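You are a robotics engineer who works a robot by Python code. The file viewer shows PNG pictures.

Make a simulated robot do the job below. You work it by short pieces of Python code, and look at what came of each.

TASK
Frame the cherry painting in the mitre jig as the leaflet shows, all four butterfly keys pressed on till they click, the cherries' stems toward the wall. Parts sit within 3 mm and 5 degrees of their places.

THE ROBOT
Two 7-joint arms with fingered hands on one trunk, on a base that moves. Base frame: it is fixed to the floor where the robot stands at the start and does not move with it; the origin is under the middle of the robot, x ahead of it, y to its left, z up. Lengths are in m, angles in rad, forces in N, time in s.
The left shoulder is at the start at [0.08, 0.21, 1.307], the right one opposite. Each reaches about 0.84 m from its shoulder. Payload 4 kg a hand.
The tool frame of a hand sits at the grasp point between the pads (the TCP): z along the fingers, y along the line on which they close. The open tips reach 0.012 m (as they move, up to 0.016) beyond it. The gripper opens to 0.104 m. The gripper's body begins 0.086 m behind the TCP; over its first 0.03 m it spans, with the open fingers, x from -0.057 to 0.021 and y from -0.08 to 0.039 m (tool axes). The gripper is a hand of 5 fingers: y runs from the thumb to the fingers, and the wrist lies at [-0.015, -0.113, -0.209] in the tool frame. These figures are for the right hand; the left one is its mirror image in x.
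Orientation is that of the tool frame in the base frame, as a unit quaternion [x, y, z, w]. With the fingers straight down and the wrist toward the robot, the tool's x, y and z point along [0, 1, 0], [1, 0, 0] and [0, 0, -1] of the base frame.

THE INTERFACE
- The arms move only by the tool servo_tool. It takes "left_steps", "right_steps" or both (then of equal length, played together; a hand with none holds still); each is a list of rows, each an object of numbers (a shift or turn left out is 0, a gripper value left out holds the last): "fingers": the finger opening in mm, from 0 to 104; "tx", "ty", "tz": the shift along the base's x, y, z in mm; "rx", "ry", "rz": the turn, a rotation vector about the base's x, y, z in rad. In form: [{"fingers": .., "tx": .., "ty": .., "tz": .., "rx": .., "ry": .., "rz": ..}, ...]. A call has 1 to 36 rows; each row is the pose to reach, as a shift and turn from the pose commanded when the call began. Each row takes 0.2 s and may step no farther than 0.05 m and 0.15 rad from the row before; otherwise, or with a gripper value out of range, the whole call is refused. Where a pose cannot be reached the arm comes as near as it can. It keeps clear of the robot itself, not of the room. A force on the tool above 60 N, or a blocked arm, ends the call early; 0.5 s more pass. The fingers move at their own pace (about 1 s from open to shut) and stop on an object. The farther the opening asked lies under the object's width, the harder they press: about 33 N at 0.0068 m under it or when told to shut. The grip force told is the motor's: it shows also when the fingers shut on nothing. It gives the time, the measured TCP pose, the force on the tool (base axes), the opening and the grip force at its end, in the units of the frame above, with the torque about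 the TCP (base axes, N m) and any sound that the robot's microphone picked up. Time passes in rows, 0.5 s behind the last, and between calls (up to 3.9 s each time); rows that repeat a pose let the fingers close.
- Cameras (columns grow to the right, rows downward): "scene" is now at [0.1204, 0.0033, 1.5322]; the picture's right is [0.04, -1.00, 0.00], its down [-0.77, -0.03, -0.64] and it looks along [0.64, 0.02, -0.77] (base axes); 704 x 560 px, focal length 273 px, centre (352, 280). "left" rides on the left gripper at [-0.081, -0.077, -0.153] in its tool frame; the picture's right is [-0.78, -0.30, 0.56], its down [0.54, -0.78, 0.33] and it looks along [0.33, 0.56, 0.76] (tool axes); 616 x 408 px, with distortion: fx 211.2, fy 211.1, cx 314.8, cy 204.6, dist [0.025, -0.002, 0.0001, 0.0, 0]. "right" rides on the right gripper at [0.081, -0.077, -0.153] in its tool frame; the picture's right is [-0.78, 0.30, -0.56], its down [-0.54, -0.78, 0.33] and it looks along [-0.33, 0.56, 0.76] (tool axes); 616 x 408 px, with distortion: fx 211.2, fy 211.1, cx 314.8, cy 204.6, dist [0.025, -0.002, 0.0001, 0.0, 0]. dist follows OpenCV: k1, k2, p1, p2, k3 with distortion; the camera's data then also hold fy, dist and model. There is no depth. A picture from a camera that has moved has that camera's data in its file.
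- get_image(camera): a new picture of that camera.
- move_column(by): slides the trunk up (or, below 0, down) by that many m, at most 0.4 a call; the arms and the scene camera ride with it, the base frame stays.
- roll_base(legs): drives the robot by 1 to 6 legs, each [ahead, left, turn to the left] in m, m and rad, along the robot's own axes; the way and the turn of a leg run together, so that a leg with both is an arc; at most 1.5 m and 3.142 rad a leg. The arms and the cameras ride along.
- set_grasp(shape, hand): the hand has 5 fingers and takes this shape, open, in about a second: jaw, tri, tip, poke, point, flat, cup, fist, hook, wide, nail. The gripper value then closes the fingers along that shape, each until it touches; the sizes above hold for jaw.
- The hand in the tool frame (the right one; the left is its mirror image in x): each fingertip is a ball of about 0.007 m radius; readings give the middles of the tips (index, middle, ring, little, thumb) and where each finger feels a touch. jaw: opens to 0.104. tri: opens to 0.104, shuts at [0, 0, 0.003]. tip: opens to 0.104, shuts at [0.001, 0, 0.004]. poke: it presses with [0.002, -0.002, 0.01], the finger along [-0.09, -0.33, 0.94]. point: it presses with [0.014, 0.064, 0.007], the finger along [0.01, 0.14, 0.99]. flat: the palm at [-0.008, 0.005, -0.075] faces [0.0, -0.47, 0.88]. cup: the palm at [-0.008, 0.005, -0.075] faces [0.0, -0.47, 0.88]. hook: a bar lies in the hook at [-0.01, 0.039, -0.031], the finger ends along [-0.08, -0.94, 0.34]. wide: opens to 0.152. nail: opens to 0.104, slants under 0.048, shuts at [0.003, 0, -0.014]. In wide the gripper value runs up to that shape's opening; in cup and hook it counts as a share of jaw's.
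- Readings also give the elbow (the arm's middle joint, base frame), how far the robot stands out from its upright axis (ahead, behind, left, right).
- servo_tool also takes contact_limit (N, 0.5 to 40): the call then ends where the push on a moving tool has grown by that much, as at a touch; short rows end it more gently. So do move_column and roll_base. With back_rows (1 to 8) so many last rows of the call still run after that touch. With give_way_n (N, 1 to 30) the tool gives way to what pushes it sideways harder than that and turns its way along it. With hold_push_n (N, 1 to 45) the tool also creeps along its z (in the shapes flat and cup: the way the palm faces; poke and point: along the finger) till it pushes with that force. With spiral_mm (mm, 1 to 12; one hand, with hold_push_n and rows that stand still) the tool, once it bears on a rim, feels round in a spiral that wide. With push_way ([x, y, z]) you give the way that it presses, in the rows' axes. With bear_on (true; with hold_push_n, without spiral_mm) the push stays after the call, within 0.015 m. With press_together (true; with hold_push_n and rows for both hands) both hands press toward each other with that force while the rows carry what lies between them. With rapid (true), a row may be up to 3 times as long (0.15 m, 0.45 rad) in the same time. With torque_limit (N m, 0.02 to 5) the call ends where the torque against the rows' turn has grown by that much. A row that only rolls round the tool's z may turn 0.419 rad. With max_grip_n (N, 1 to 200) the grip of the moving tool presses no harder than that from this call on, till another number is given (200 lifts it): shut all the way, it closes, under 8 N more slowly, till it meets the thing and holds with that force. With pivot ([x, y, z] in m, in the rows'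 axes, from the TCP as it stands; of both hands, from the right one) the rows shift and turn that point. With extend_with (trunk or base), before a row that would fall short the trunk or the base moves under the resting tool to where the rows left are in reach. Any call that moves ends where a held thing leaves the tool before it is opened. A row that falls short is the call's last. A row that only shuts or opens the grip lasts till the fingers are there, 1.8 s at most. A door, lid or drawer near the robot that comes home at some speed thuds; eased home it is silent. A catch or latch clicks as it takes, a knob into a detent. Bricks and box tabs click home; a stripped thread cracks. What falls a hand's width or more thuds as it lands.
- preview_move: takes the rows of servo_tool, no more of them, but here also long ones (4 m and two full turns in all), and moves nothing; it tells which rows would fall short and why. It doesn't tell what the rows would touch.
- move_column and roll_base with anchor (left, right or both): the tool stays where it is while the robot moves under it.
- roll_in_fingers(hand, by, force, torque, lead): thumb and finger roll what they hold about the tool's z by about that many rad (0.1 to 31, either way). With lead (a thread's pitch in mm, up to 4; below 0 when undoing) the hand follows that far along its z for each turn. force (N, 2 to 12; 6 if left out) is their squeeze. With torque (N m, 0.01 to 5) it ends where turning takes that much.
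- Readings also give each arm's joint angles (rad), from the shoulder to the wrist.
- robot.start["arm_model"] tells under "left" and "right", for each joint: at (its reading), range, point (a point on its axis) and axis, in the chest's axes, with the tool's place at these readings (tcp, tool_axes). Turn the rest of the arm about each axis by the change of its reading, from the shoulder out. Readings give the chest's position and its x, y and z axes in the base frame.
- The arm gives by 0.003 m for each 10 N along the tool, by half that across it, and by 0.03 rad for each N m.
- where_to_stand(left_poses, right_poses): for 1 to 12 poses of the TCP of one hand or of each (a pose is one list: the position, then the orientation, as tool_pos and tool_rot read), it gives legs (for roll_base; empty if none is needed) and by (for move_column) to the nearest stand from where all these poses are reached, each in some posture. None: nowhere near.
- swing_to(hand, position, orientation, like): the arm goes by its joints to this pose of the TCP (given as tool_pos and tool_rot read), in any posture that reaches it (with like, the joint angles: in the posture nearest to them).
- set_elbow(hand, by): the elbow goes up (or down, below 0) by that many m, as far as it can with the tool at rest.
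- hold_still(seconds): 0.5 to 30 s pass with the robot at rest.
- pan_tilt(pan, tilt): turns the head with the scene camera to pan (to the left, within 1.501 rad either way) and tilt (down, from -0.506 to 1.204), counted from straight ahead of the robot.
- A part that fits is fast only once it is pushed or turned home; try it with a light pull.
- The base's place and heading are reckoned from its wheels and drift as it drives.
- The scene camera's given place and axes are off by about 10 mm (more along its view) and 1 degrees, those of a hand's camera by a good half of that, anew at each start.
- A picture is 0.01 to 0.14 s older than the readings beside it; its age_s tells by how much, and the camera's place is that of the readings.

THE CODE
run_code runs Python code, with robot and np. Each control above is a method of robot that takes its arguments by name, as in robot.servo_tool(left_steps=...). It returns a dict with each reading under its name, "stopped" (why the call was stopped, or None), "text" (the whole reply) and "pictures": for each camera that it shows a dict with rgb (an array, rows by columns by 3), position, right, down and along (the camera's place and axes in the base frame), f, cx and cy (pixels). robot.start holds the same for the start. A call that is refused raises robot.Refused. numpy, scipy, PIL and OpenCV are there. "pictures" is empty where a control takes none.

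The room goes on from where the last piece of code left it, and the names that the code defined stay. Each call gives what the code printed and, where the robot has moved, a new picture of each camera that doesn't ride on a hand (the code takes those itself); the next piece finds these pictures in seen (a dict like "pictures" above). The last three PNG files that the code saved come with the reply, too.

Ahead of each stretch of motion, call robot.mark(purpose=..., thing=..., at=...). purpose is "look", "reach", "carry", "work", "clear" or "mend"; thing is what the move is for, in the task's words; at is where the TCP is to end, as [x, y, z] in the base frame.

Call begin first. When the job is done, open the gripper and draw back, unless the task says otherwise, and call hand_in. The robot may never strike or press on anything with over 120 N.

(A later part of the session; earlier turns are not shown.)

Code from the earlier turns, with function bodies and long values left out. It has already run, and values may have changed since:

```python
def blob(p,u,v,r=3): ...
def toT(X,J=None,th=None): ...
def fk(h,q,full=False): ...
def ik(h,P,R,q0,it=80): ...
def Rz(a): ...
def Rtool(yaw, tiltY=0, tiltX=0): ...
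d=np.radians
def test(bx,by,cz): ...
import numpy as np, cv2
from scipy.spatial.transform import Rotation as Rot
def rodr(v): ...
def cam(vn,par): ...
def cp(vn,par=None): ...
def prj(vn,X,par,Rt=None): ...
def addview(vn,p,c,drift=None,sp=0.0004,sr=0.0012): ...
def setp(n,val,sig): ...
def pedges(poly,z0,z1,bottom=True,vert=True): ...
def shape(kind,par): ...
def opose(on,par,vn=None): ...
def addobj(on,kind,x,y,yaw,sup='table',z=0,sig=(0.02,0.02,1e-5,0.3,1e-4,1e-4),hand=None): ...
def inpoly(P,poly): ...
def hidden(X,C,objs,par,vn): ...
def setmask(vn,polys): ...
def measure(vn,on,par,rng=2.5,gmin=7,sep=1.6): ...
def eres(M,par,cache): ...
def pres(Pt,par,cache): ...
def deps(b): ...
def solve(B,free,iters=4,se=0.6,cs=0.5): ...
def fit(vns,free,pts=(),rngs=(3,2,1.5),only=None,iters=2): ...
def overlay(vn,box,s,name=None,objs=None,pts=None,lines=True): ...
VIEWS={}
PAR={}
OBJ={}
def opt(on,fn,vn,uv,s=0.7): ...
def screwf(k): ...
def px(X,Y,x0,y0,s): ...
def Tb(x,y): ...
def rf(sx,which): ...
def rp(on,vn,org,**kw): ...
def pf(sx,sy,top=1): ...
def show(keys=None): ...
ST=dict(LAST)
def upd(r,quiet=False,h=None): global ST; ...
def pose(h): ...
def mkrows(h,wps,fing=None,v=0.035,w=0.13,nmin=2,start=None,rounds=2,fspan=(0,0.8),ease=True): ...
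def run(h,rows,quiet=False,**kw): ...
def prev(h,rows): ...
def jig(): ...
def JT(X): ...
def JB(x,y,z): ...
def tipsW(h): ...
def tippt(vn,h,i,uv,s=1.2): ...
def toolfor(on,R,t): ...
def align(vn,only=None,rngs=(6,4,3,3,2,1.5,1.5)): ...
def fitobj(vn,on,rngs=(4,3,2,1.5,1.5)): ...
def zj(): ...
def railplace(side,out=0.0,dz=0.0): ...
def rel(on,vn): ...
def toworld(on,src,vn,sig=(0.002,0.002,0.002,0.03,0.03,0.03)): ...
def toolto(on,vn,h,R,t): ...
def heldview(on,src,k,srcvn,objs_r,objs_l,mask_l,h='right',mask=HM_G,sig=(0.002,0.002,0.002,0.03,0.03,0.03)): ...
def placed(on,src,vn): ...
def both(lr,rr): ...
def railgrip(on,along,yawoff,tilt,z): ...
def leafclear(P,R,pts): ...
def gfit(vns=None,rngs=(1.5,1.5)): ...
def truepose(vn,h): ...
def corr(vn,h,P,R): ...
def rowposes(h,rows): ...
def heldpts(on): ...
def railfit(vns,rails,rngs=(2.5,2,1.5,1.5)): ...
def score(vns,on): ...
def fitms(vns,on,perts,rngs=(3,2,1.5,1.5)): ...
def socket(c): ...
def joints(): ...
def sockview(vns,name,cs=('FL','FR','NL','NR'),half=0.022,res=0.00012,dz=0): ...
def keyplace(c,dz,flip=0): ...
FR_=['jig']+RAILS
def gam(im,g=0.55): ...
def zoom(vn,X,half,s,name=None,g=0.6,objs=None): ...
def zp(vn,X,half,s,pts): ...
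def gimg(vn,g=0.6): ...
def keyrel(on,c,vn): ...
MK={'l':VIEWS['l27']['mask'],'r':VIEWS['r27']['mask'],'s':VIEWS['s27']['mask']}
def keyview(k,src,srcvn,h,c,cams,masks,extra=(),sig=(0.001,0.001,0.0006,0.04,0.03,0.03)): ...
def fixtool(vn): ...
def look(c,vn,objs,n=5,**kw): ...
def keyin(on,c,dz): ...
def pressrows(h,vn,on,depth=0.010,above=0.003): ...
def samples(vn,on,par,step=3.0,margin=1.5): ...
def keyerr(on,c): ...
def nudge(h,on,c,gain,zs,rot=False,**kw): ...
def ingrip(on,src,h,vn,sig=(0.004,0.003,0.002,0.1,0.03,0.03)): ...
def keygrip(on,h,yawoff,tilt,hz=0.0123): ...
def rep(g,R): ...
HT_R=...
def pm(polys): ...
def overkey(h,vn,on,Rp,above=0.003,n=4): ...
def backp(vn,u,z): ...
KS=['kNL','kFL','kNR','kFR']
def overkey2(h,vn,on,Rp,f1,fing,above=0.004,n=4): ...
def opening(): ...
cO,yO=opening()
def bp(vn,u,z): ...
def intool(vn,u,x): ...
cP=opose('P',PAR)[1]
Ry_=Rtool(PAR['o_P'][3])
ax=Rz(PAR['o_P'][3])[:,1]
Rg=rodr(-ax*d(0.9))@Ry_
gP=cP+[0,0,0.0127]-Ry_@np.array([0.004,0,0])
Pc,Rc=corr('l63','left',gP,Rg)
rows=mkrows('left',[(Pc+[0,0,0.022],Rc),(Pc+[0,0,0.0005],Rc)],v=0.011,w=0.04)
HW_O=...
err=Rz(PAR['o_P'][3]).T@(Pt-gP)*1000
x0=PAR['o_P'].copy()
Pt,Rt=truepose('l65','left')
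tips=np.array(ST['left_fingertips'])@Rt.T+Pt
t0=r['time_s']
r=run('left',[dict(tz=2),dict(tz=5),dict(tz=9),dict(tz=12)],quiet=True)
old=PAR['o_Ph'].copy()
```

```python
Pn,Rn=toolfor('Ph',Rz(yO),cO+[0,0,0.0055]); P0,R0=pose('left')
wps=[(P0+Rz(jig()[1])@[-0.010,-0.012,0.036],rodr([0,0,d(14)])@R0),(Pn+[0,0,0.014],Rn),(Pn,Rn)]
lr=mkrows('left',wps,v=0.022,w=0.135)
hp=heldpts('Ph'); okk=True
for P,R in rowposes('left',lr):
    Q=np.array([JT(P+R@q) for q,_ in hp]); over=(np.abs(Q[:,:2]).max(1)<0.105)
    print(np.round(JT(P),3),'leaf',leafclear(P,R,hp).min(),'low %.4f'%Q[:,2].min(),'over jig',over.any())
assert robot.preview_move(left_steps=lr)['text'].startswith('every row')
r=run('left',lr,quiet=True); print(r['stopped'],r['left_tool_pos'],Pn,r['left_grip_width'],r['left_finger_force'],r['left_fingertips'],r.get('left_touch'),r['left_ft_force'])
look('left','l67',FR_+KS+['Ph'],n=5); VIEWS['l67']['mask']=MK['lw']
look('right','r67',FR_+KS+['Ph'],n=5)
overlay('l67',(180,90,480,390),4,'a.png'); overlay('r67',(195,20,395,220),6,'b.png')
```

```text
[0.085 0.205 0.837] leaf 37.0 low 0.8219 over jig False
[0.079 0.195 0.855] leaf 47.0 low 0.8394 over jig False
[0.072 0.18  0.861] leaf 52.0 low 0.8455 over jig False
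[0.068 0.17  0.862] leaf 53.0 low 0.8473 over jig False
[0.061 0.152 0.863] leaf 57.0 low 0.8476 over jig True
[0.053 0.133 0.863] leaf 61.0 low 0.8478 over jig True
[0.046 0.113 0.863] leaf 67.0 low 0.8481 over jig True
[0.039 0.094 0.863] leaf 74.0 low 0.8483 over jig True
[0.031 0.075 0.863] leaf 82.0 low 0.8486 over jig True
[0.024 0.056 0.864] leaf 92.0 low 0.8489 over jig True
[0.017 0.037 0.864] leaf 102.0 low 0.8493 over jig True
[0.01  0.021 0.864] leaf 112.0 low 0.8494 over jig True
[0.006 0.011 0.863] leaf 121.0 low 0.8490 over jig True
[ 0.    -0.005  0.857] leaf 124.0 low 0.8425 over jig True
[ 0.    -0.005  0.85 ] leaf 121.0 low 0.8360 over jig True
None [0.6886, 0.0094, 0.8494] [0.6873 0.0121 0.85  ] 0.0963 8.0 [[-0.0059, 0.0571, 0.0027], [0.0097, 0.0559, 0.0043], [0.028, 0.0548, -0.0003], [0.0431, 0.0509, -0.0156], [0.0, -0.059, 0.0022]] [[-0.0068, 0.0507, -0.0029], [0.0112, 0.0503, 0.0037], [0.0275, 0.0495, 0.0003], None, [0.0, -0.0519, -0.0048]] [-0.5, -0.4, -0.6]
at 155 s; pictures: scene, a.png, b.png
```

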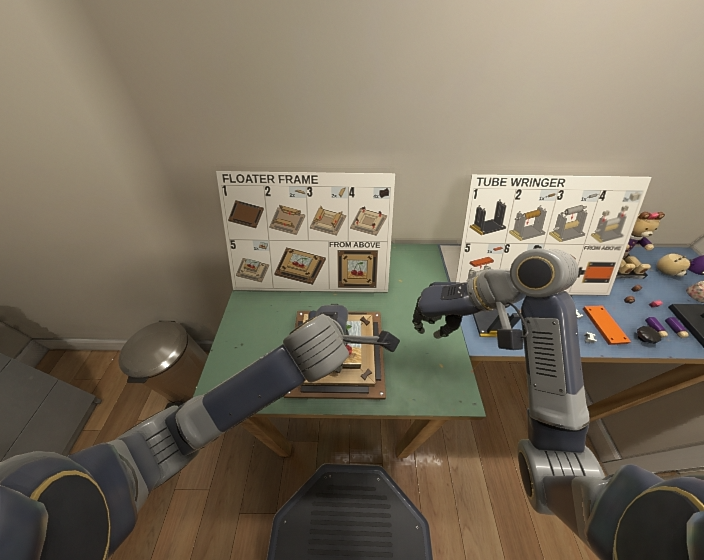

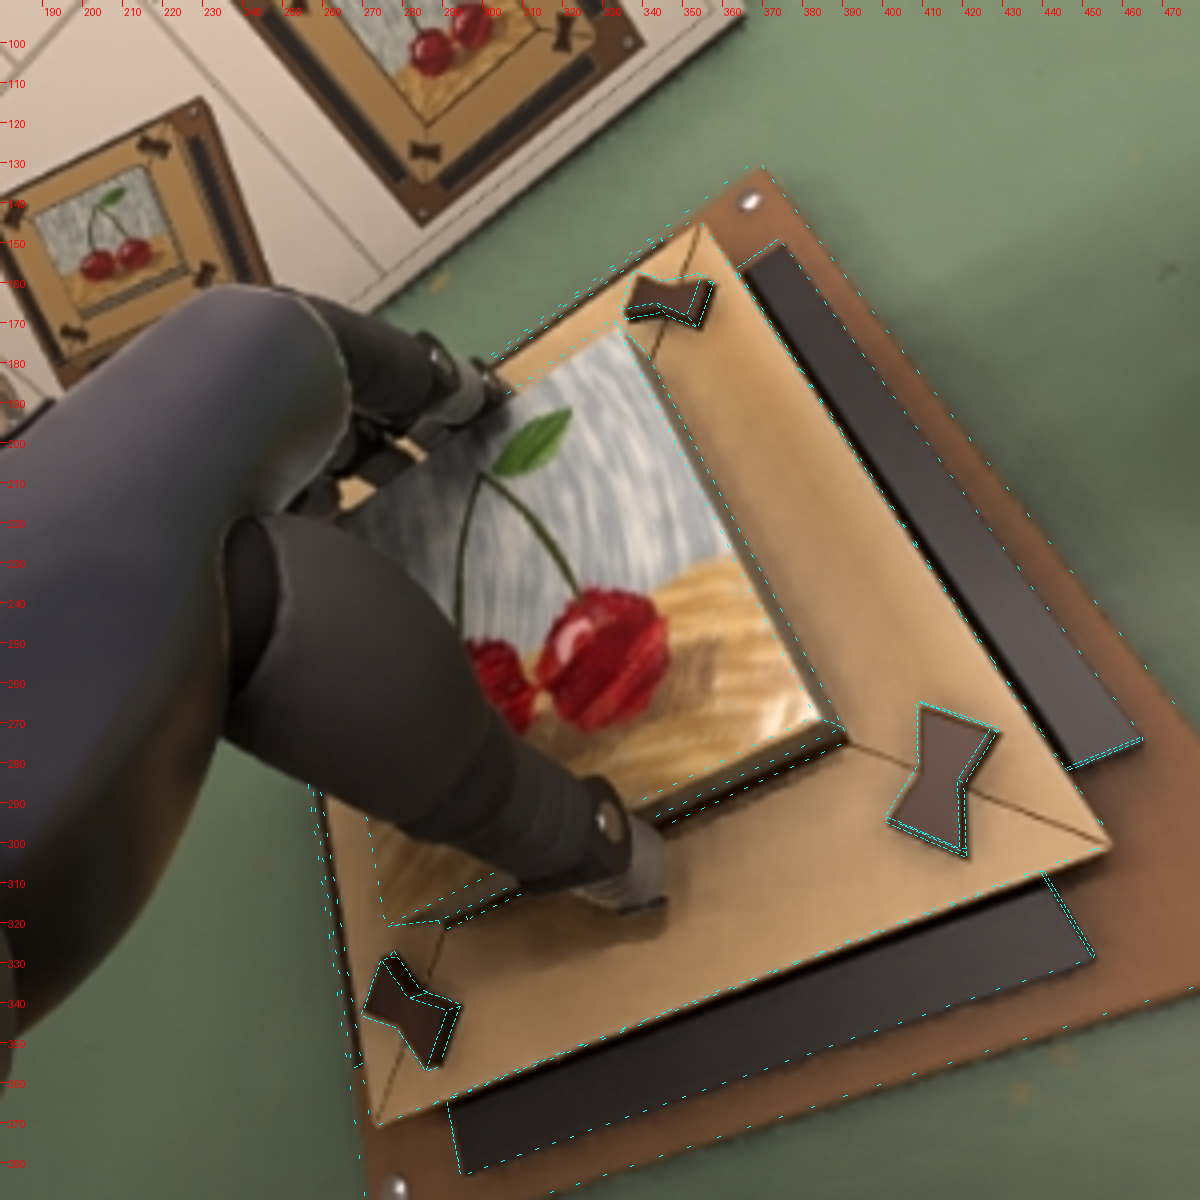

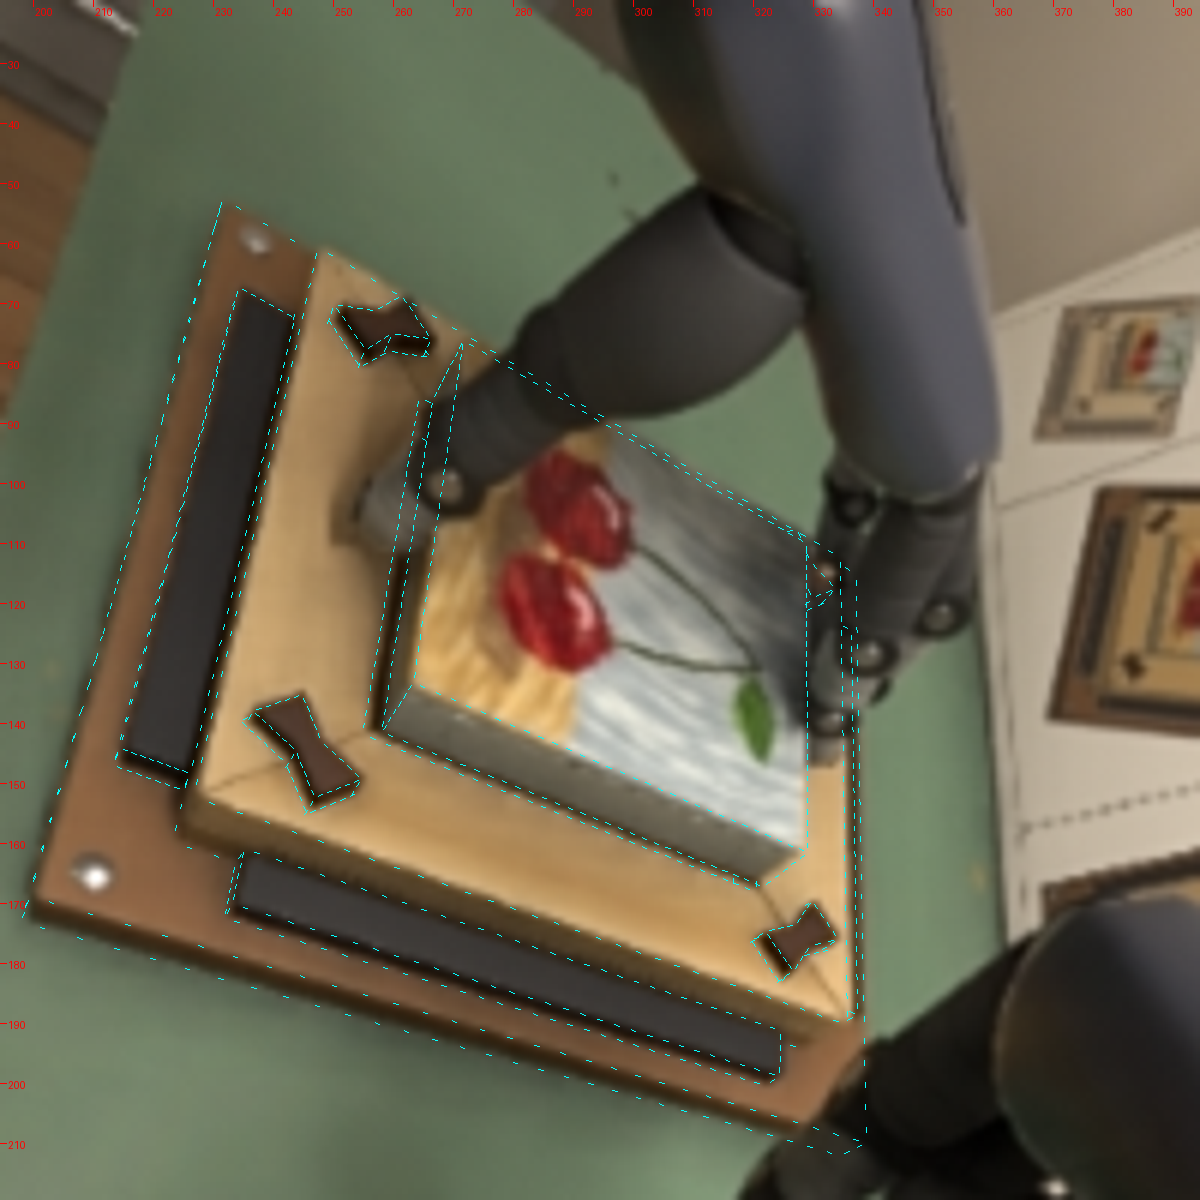

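```python
setmask('r67',[HT_R,[(250,100),(264,86),(281,70),(310,48),(296,15),(296,0),(352,0),(363,95),(358,125),(340,142),(330,146),(326,130),(329,100),(326,76),(310,89),(292,92),(275,105),(262,113),(251,111)]]); MK['r3']=VIEWS['r67']['mask']
def pview(k,sig=(0.001,0.001,0.002,0.02,0.04,0.03),take=True):
    vs=['l%d'%k,'r%d'%k]
    if take:
        look('left',vs[0],FR_+KS+['Ph'],n=5); look('right',vs[1],FR_+KS+['Ph'],n=5)
    VIEWS[vs[0]]['mask']=MK['lw']; VIEWS[vs[1]]['mask']=MK['r3']
    for v in vs: align(v,only=FR_+KS,rngs=(4,3,2,1.5,1.5)); gimg(v)
    on='P%d'%k; toworld(on,'Ph',vs[0],sig)
    for v in vs: VIEWS[v]['objs']=FR_+KS+[on]
    fitobj(vs,on,rngs=(3,2,1.5,1.5)); ingrip('Ph',on,'left',vs[0],sig=(0.001,0.001,0.002,0.02,0.04,0.04)); print('in grip',PAR['o_Ph'])
    R,t=opose(on,PAR); Rl=Rz(yO).T@R; print('vs opening mm',np.round(Rz(yO).T@(t-cO)*1000,2),'rot deg',np.round(np.degrees(Rot.from_matrix(Rl).as_rotvec()),2))
    print('corners',np.round([Rz(yO).T@(t+R@np.array([sx*0.0509,sy*0.051,0])-cO)*1000 for sx in(1,-1) for sy in(1,-1)],1))
    gam(overlay(vs[0],(260,150,410,335),6),0.7).save('a.png'); gam(overlay(vs[1],(240,65,345,180),10),0.7).save('b.png')
    return on
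on=pview(67,take=False)
```

```text
l67 res 0.28 [ 0.2  0.   1.4 -0.6 -2.1  2.1] 685
r67 res 0.21 [-0.2 -0.4 -0.3 -1.1  0.7  0.6] 552
res 0.12 201 o_P67 [685.9  14.2 835.  242.3  26.9   3.1] [0.1 0.1 0.2 1.8 3.4 4.1]
in grip [ 0.0052  0.0013 -0.0149 -1.5698  0.0531  0.0167]
vs opening mm [-0.66 -2.28  4.56] rot deg [1.54 0.18 0.17]
corners [[ 50.1  48.9   5.8]
 [ 50.4 -53.1   3. ]
 [-51.7  48.6   6.1]
 [-51.4 -53.4   3.3]]
at 155 s; pictures: a.png, b.png
```

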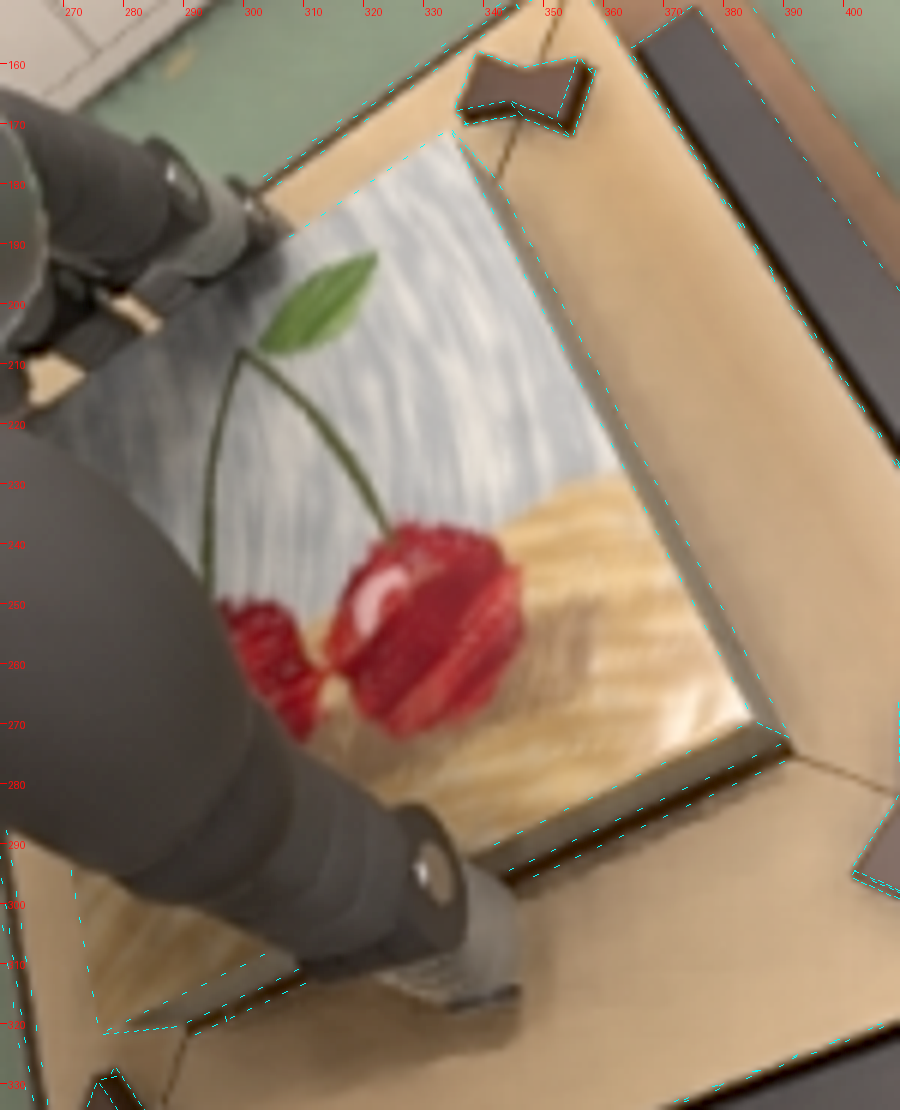

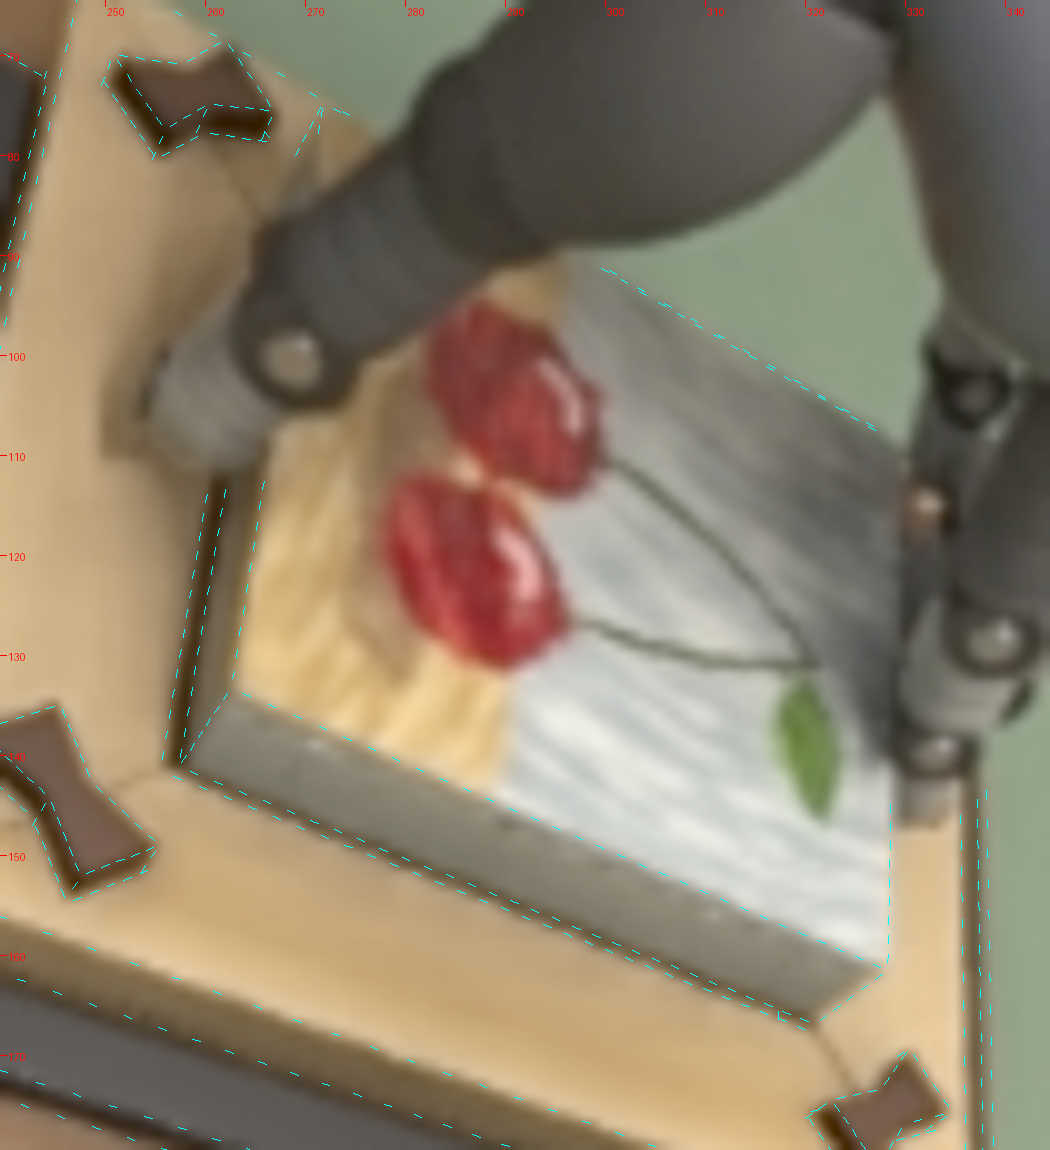

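```python
R,t=opose(on,PAR); rv=Rot.from_matrix(Rz(yO)@R.T).as_rotvec()*1.1; Q=rodr(rv); v=truepose('l67','left')[0]-t
dl=(cO-t)*1000*0.85+(Q@v-v)*1000; z0=(t-cO)[2]*1000
b=dict(tx=float(dl[0]),ty=float(dl[1]),rx=float(rv[0]),ry=float(rv[1]),rz=float(rv[2]))
rows=[dict(b,tz=float(z-z0)) for z in(3.6,2.4,0.8,-1.0,-2.8,-4.2,-5.2)]
r=run('left',rows,quiet=True,contact_limit=2.5); print(r['stopped'],r['left_tool_pos'],r['left_grip_width'],r['left_finger_force'],r['left_fingertips'],r.get('left_touch'),r['left_ft_force'],[l for l in r['text'].split('\n') if 'heard' in l])
on=pview(68)
```

```text
stopped in row 7 (left hand): the force on the tool changed by as much as was asked; the commanded pose now lies on the row's line, as far along as the tool got [0.6868, 0.0112, 0.8427] 0.1003 7.8 [[-0.0059, 0.0571, 0.0027], [0.0097, 0.0559, 0.0043], [0.028, 0.0548, -0.0003], [0.0431, 0.0509, -0.0156], [0.0016, -0.0591, 0.0025]] [[-0.0057, 0.0499, -0.0034], [0.0108, 0.051, 0.0053], [0.0281, 0.0491, 0.0001], None, [0.0004, -0.0517, -0.0042]] [0.4, -0.4, -0.9] []
l68 res 0.27 [-0.1  0.4  0.3  0.1 -0.8  2.6] 677
r68 res 0.20 [ 0.1 -0.4 -0.3 -1.2 -0.2  0.2] 553
res 0.26 156 o_P68 [684.7  15.6 827.2 230.8  -3.  -10.8] [0.2 0.2 0.3 2.4 4.1 5.1]
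in grip [ 0.0055  0.0013 -0.0156 -1.5805  0.0509  0.0091]
vs opening mm [-1.45 -0.61 -3.26] rot deg [-0.18 -0.62 -0.49]
corners [[ 49.9  50.   -2.9]
 [ 49.  -52.   -2.6]
 [-51.9  50.8  -4. ]
 [-52.8 -51.2  -3.7]]
at 157 s; pictures: scene, a.png, b.png
```

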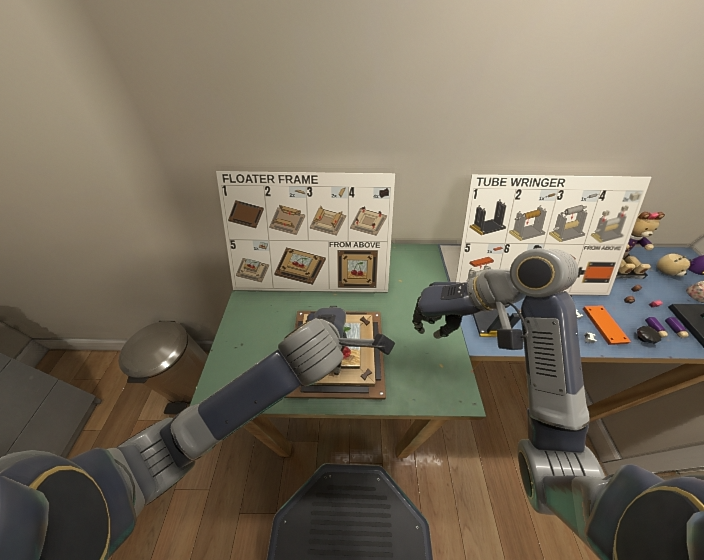

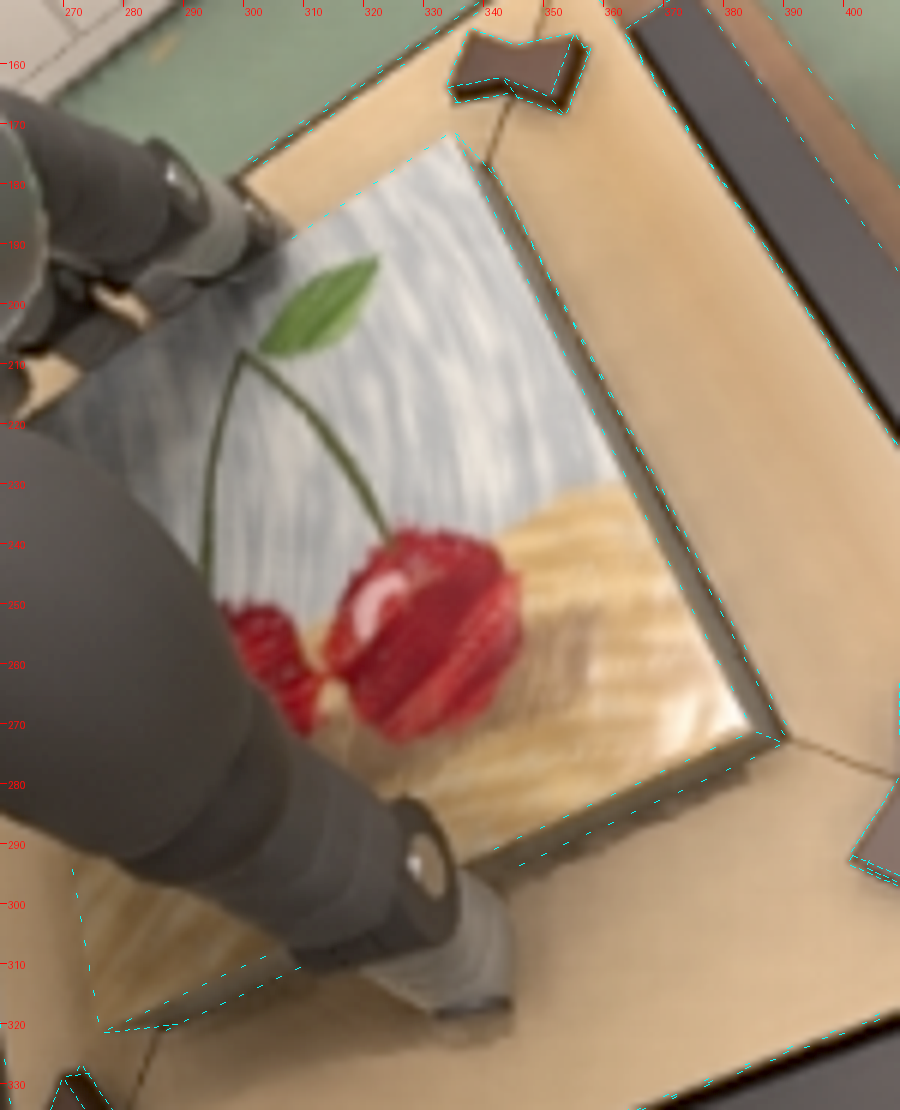

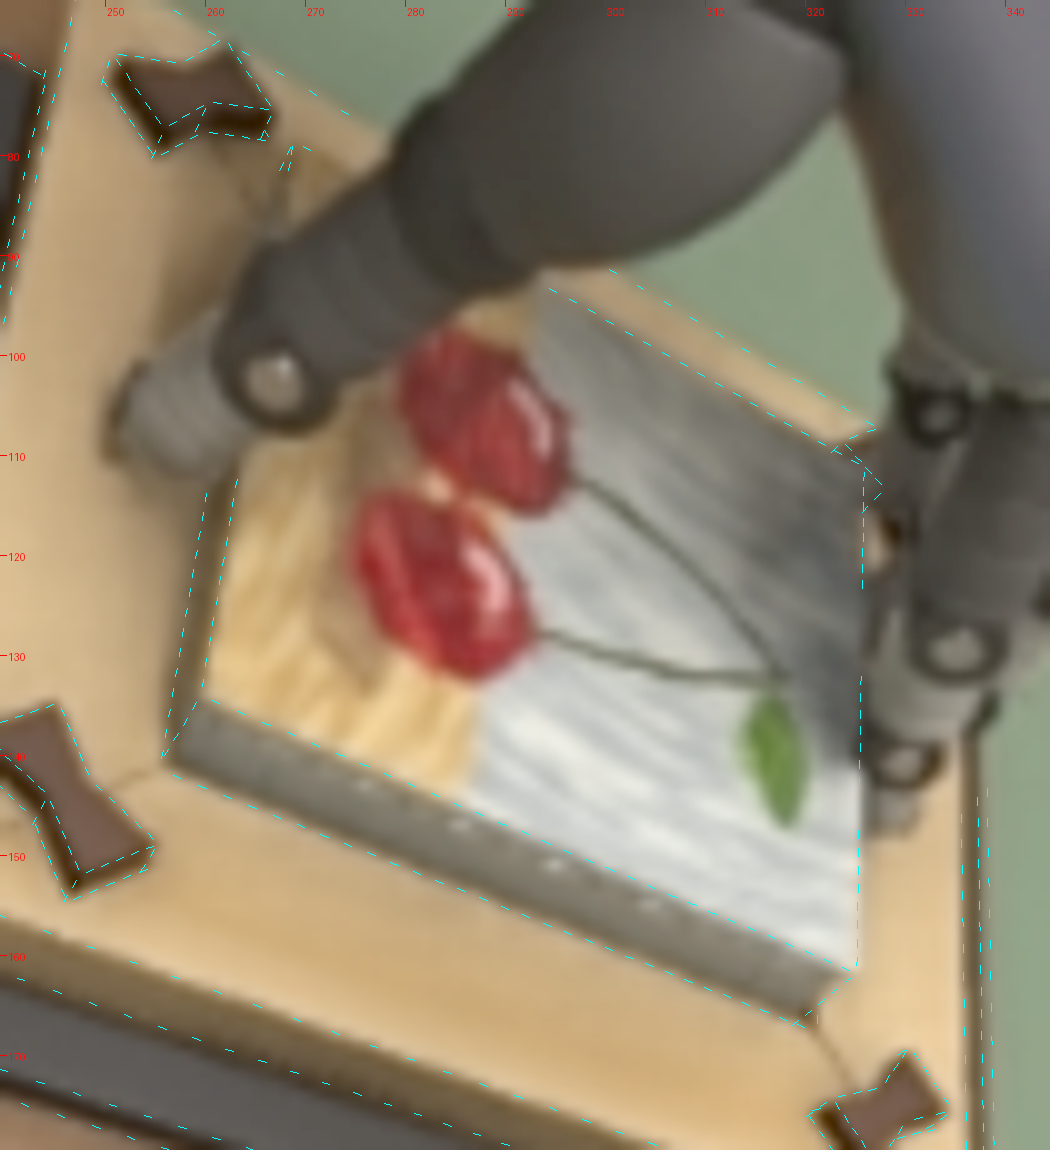

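```python
s=Rz(yO)@[1.0,0.4,0]; b=dict(tx=float(s[0]),ty=float(s[1]))
rows=[dict(b,tz=0.0),dict(b,tz=0.0,fingers=122),dict(b,tz=1.0,fingers=122),dict(b,tz=8.0,fingers=122),dict(b,tz=22.0,fingers=122),dict(b,tz=34.0,fingers=122),dict(b,tz=38.0,fingers=122)]
robot.mark(purpose='clear',thing='cherry painting',at=[float(x) for x in pose('left')[0]+[0,0,0.038]])
r=run('left',rows,quiet=True); print(r['stopped'],r['left_tool_pos'],r['left_grip_width'],r.get('left_touch'),r['left_ft_force'],[l for l in r['text'].split('\n') if 'heard' in l])
OBJ['Pf']=dict(kind='paint',on=None,hand=None); setp('o_Pf',[cO[0],cO[1],cO[2]-0.0109,yO,0,0],(0.002,0.002,0.004,0.03,0.05,0.05))
look('left','l69',FR_+KS+['Pf'],n=8); look('right','r69',FR_+KS+['Pf'],n=8)
overlay('l69',(180,90,480,390),4,'a.png'); overlay('r69',(195,20,395,220),6,'b.png')
```

```text
None [0.6887, 0.0137, 0.881] 0.1178 None [-0.2, -0.4, -0.8] []
at 160 s; pictures: scene, a.png, b.png
```

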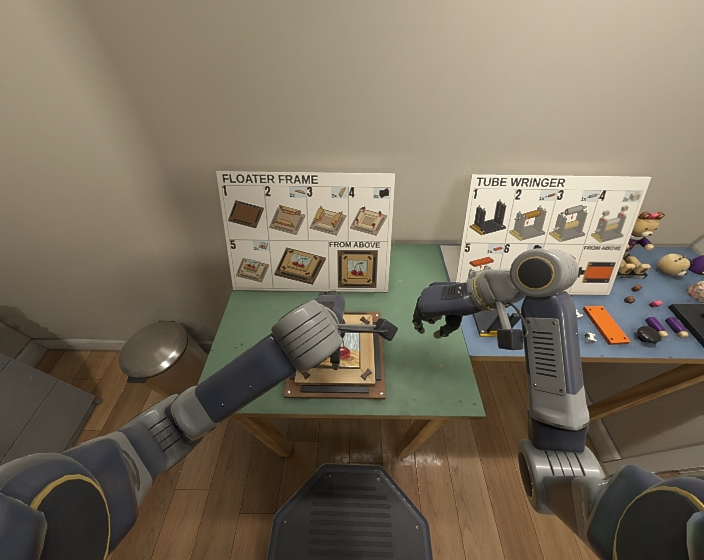

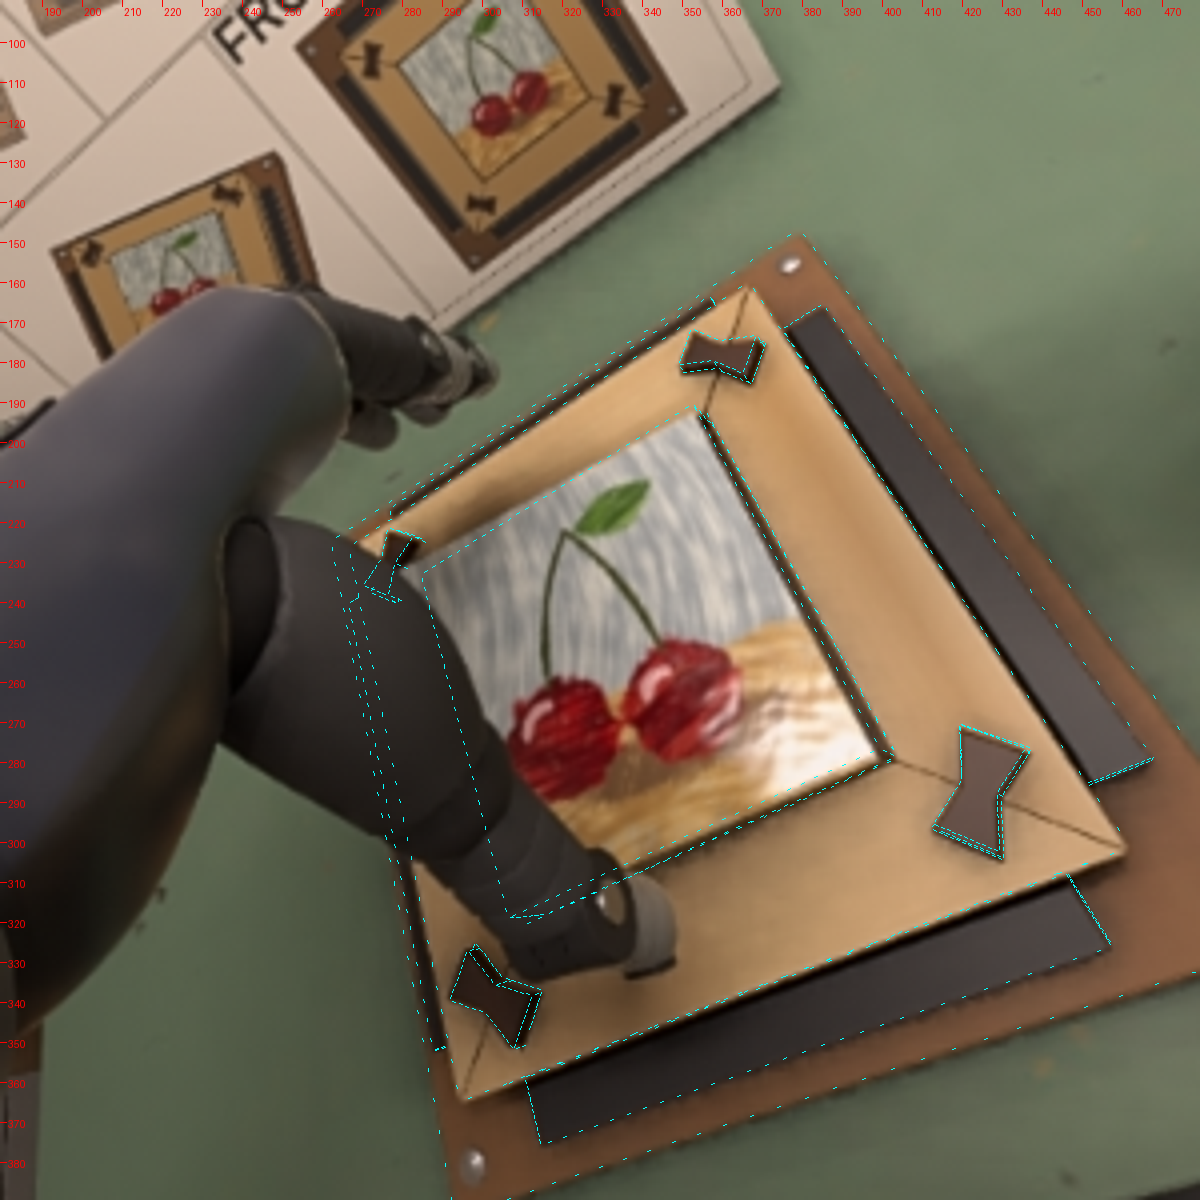

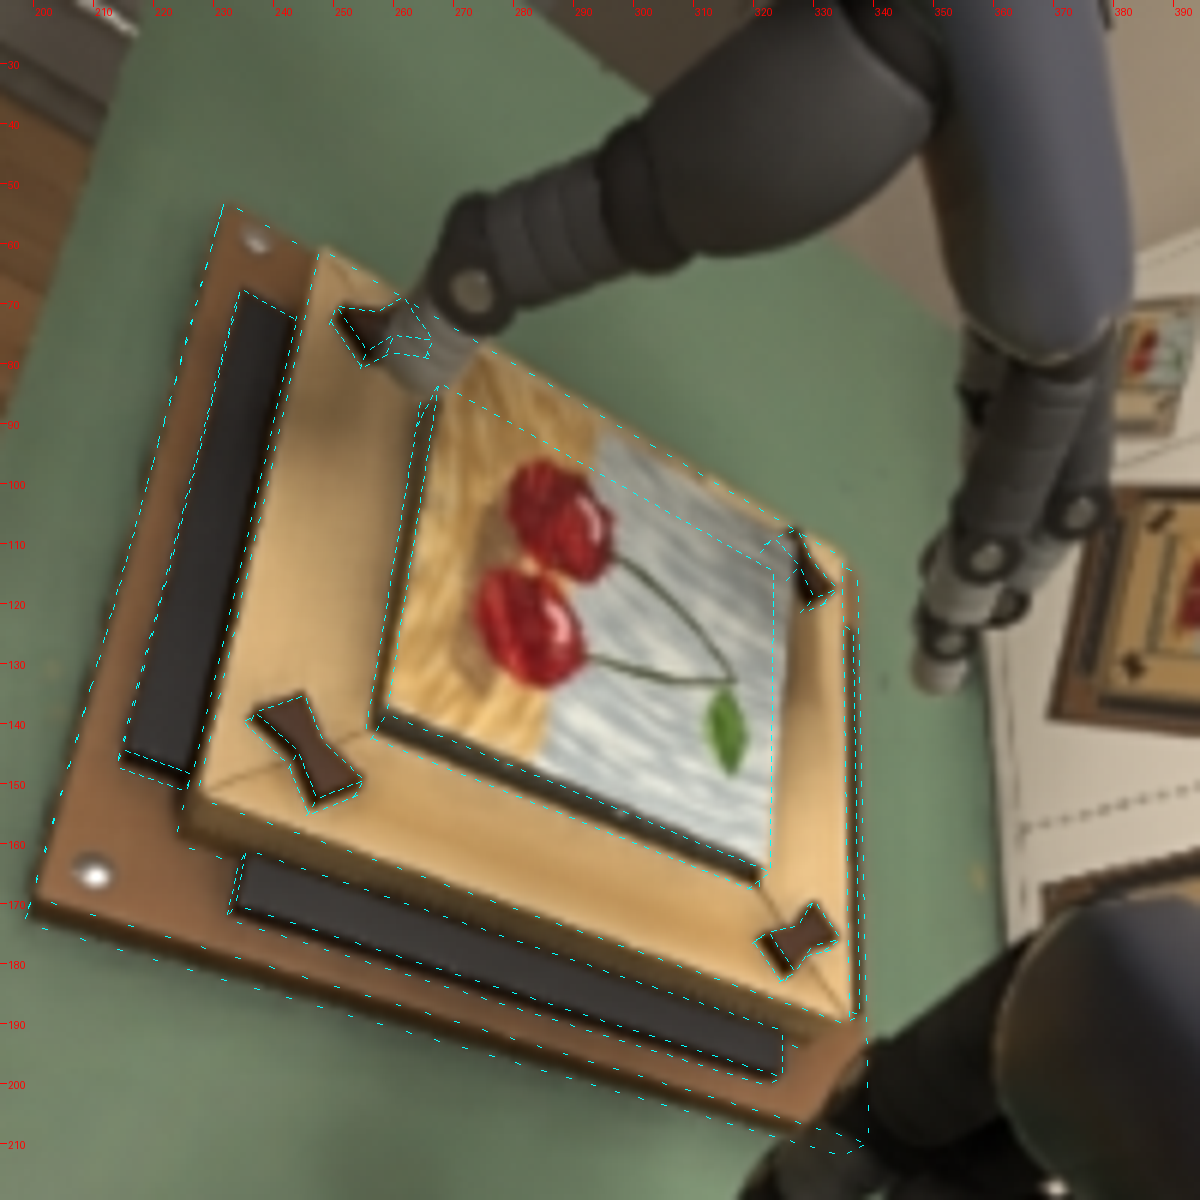

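```python
setmask('l69',[[(150,240),(205,180),(240,159),(286,167),(305,180),(303,188),(278,203),(262,207),(252,218),(276,228),(292,250),(303,272),(328,300),(342,308),(350,320),(348,335),(308,336),(280,303),(237,276),(200,350),(170,408),(0,408),(0,250)]])
setmask('r69',[HT_R,[(257,72),(266,58),(272,49),(300,38),(312,15),(312,0),(385,0),(385,110),(356,137),(344,134),(352,75),(347,50),(310,66),(280,76),(268,87),(258,82)]])
for v in('l69','r69'): align(v,only=FR_+['kNR','kFR'],rngs=(4,3,2,1.5,1.5)); gimg(v)
setp('o_Pf',[cO[0],cO[1],cO[2]-0.0055,yO,0.107,0],(0.002,0.002,0.004,0.03,0.05,0.05))
fitobj(['l69','r69'],'Pf',rngs=(4,3,2,1.5,1.5))
def prel(on):
    R,t=opose(on,PAR); Rl=Rz(yO).T@R; print('vs opening mm',np.round(Rz(yO).T@(t-cO)*1000,2),'rot deg',np.round(np.degrees(Rot.from_matrix(Rl).as_rotvec()),2))
    for zz in(0,0.0185): print('corners',np.round([Rz(yO).T@(t+R@np.array([sx*0.0509,sy*0.051,zz])-cO)*1000 for sx in(1,-1) for sy in(1,-1)],1).tolist())
prel('Pf')
gam(overlay('l69',(260,170,420,335),6),0.7).save('a.png'); gam(overlay('r69',(240,65,345,180),10),0.7).save('b.png')
look('scene','s69',FR_+KS+['Pf'],n=6); overlay('s69',(280,305,395,405),10,'c.png',lines=False)
print(ST['left_fingertips'])
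```

```text
l69 res 0.21 [ 0.3 -0.3  0.6 -0.4 -0.9  0.7] 623
r69 res 0.21 [ 0.1 -0.4 -0.3 -1.  -0.2 -0.1] 579
res 0.17 193 o_Pf [683.3  15.3 828.2 238.9 105.6  27.2] [0.2 0.3 0.4 3.2 5.  5.7]
vs opening mm [-2.83 -0.55 -2.25] rot deg [ 6.05  1.55 -0.03]
corners [[48.2, 50.2, 1.7], [48.0, -51.2, -9.0], [-53.6, 50.1, 4.5], [-53.8, -51.3, -6.2]]
corners [[48.7, 48.3, 20.1], [48.5, -53.2, 9.4], [-53.1, 48.2, 22.9], [-53.3, -53.3, 12.1]]
[[-0.0056, 0.0674, -0.001], [0.0114, 0.0679, -0.0007], [0.027, 0.0689, -0.0045], [0.0428, 0.0647, -0.0254], [-0.0003, -0.0686, -0.0043]]
at 160 s; pictures: a.png, b.png, c.png
```

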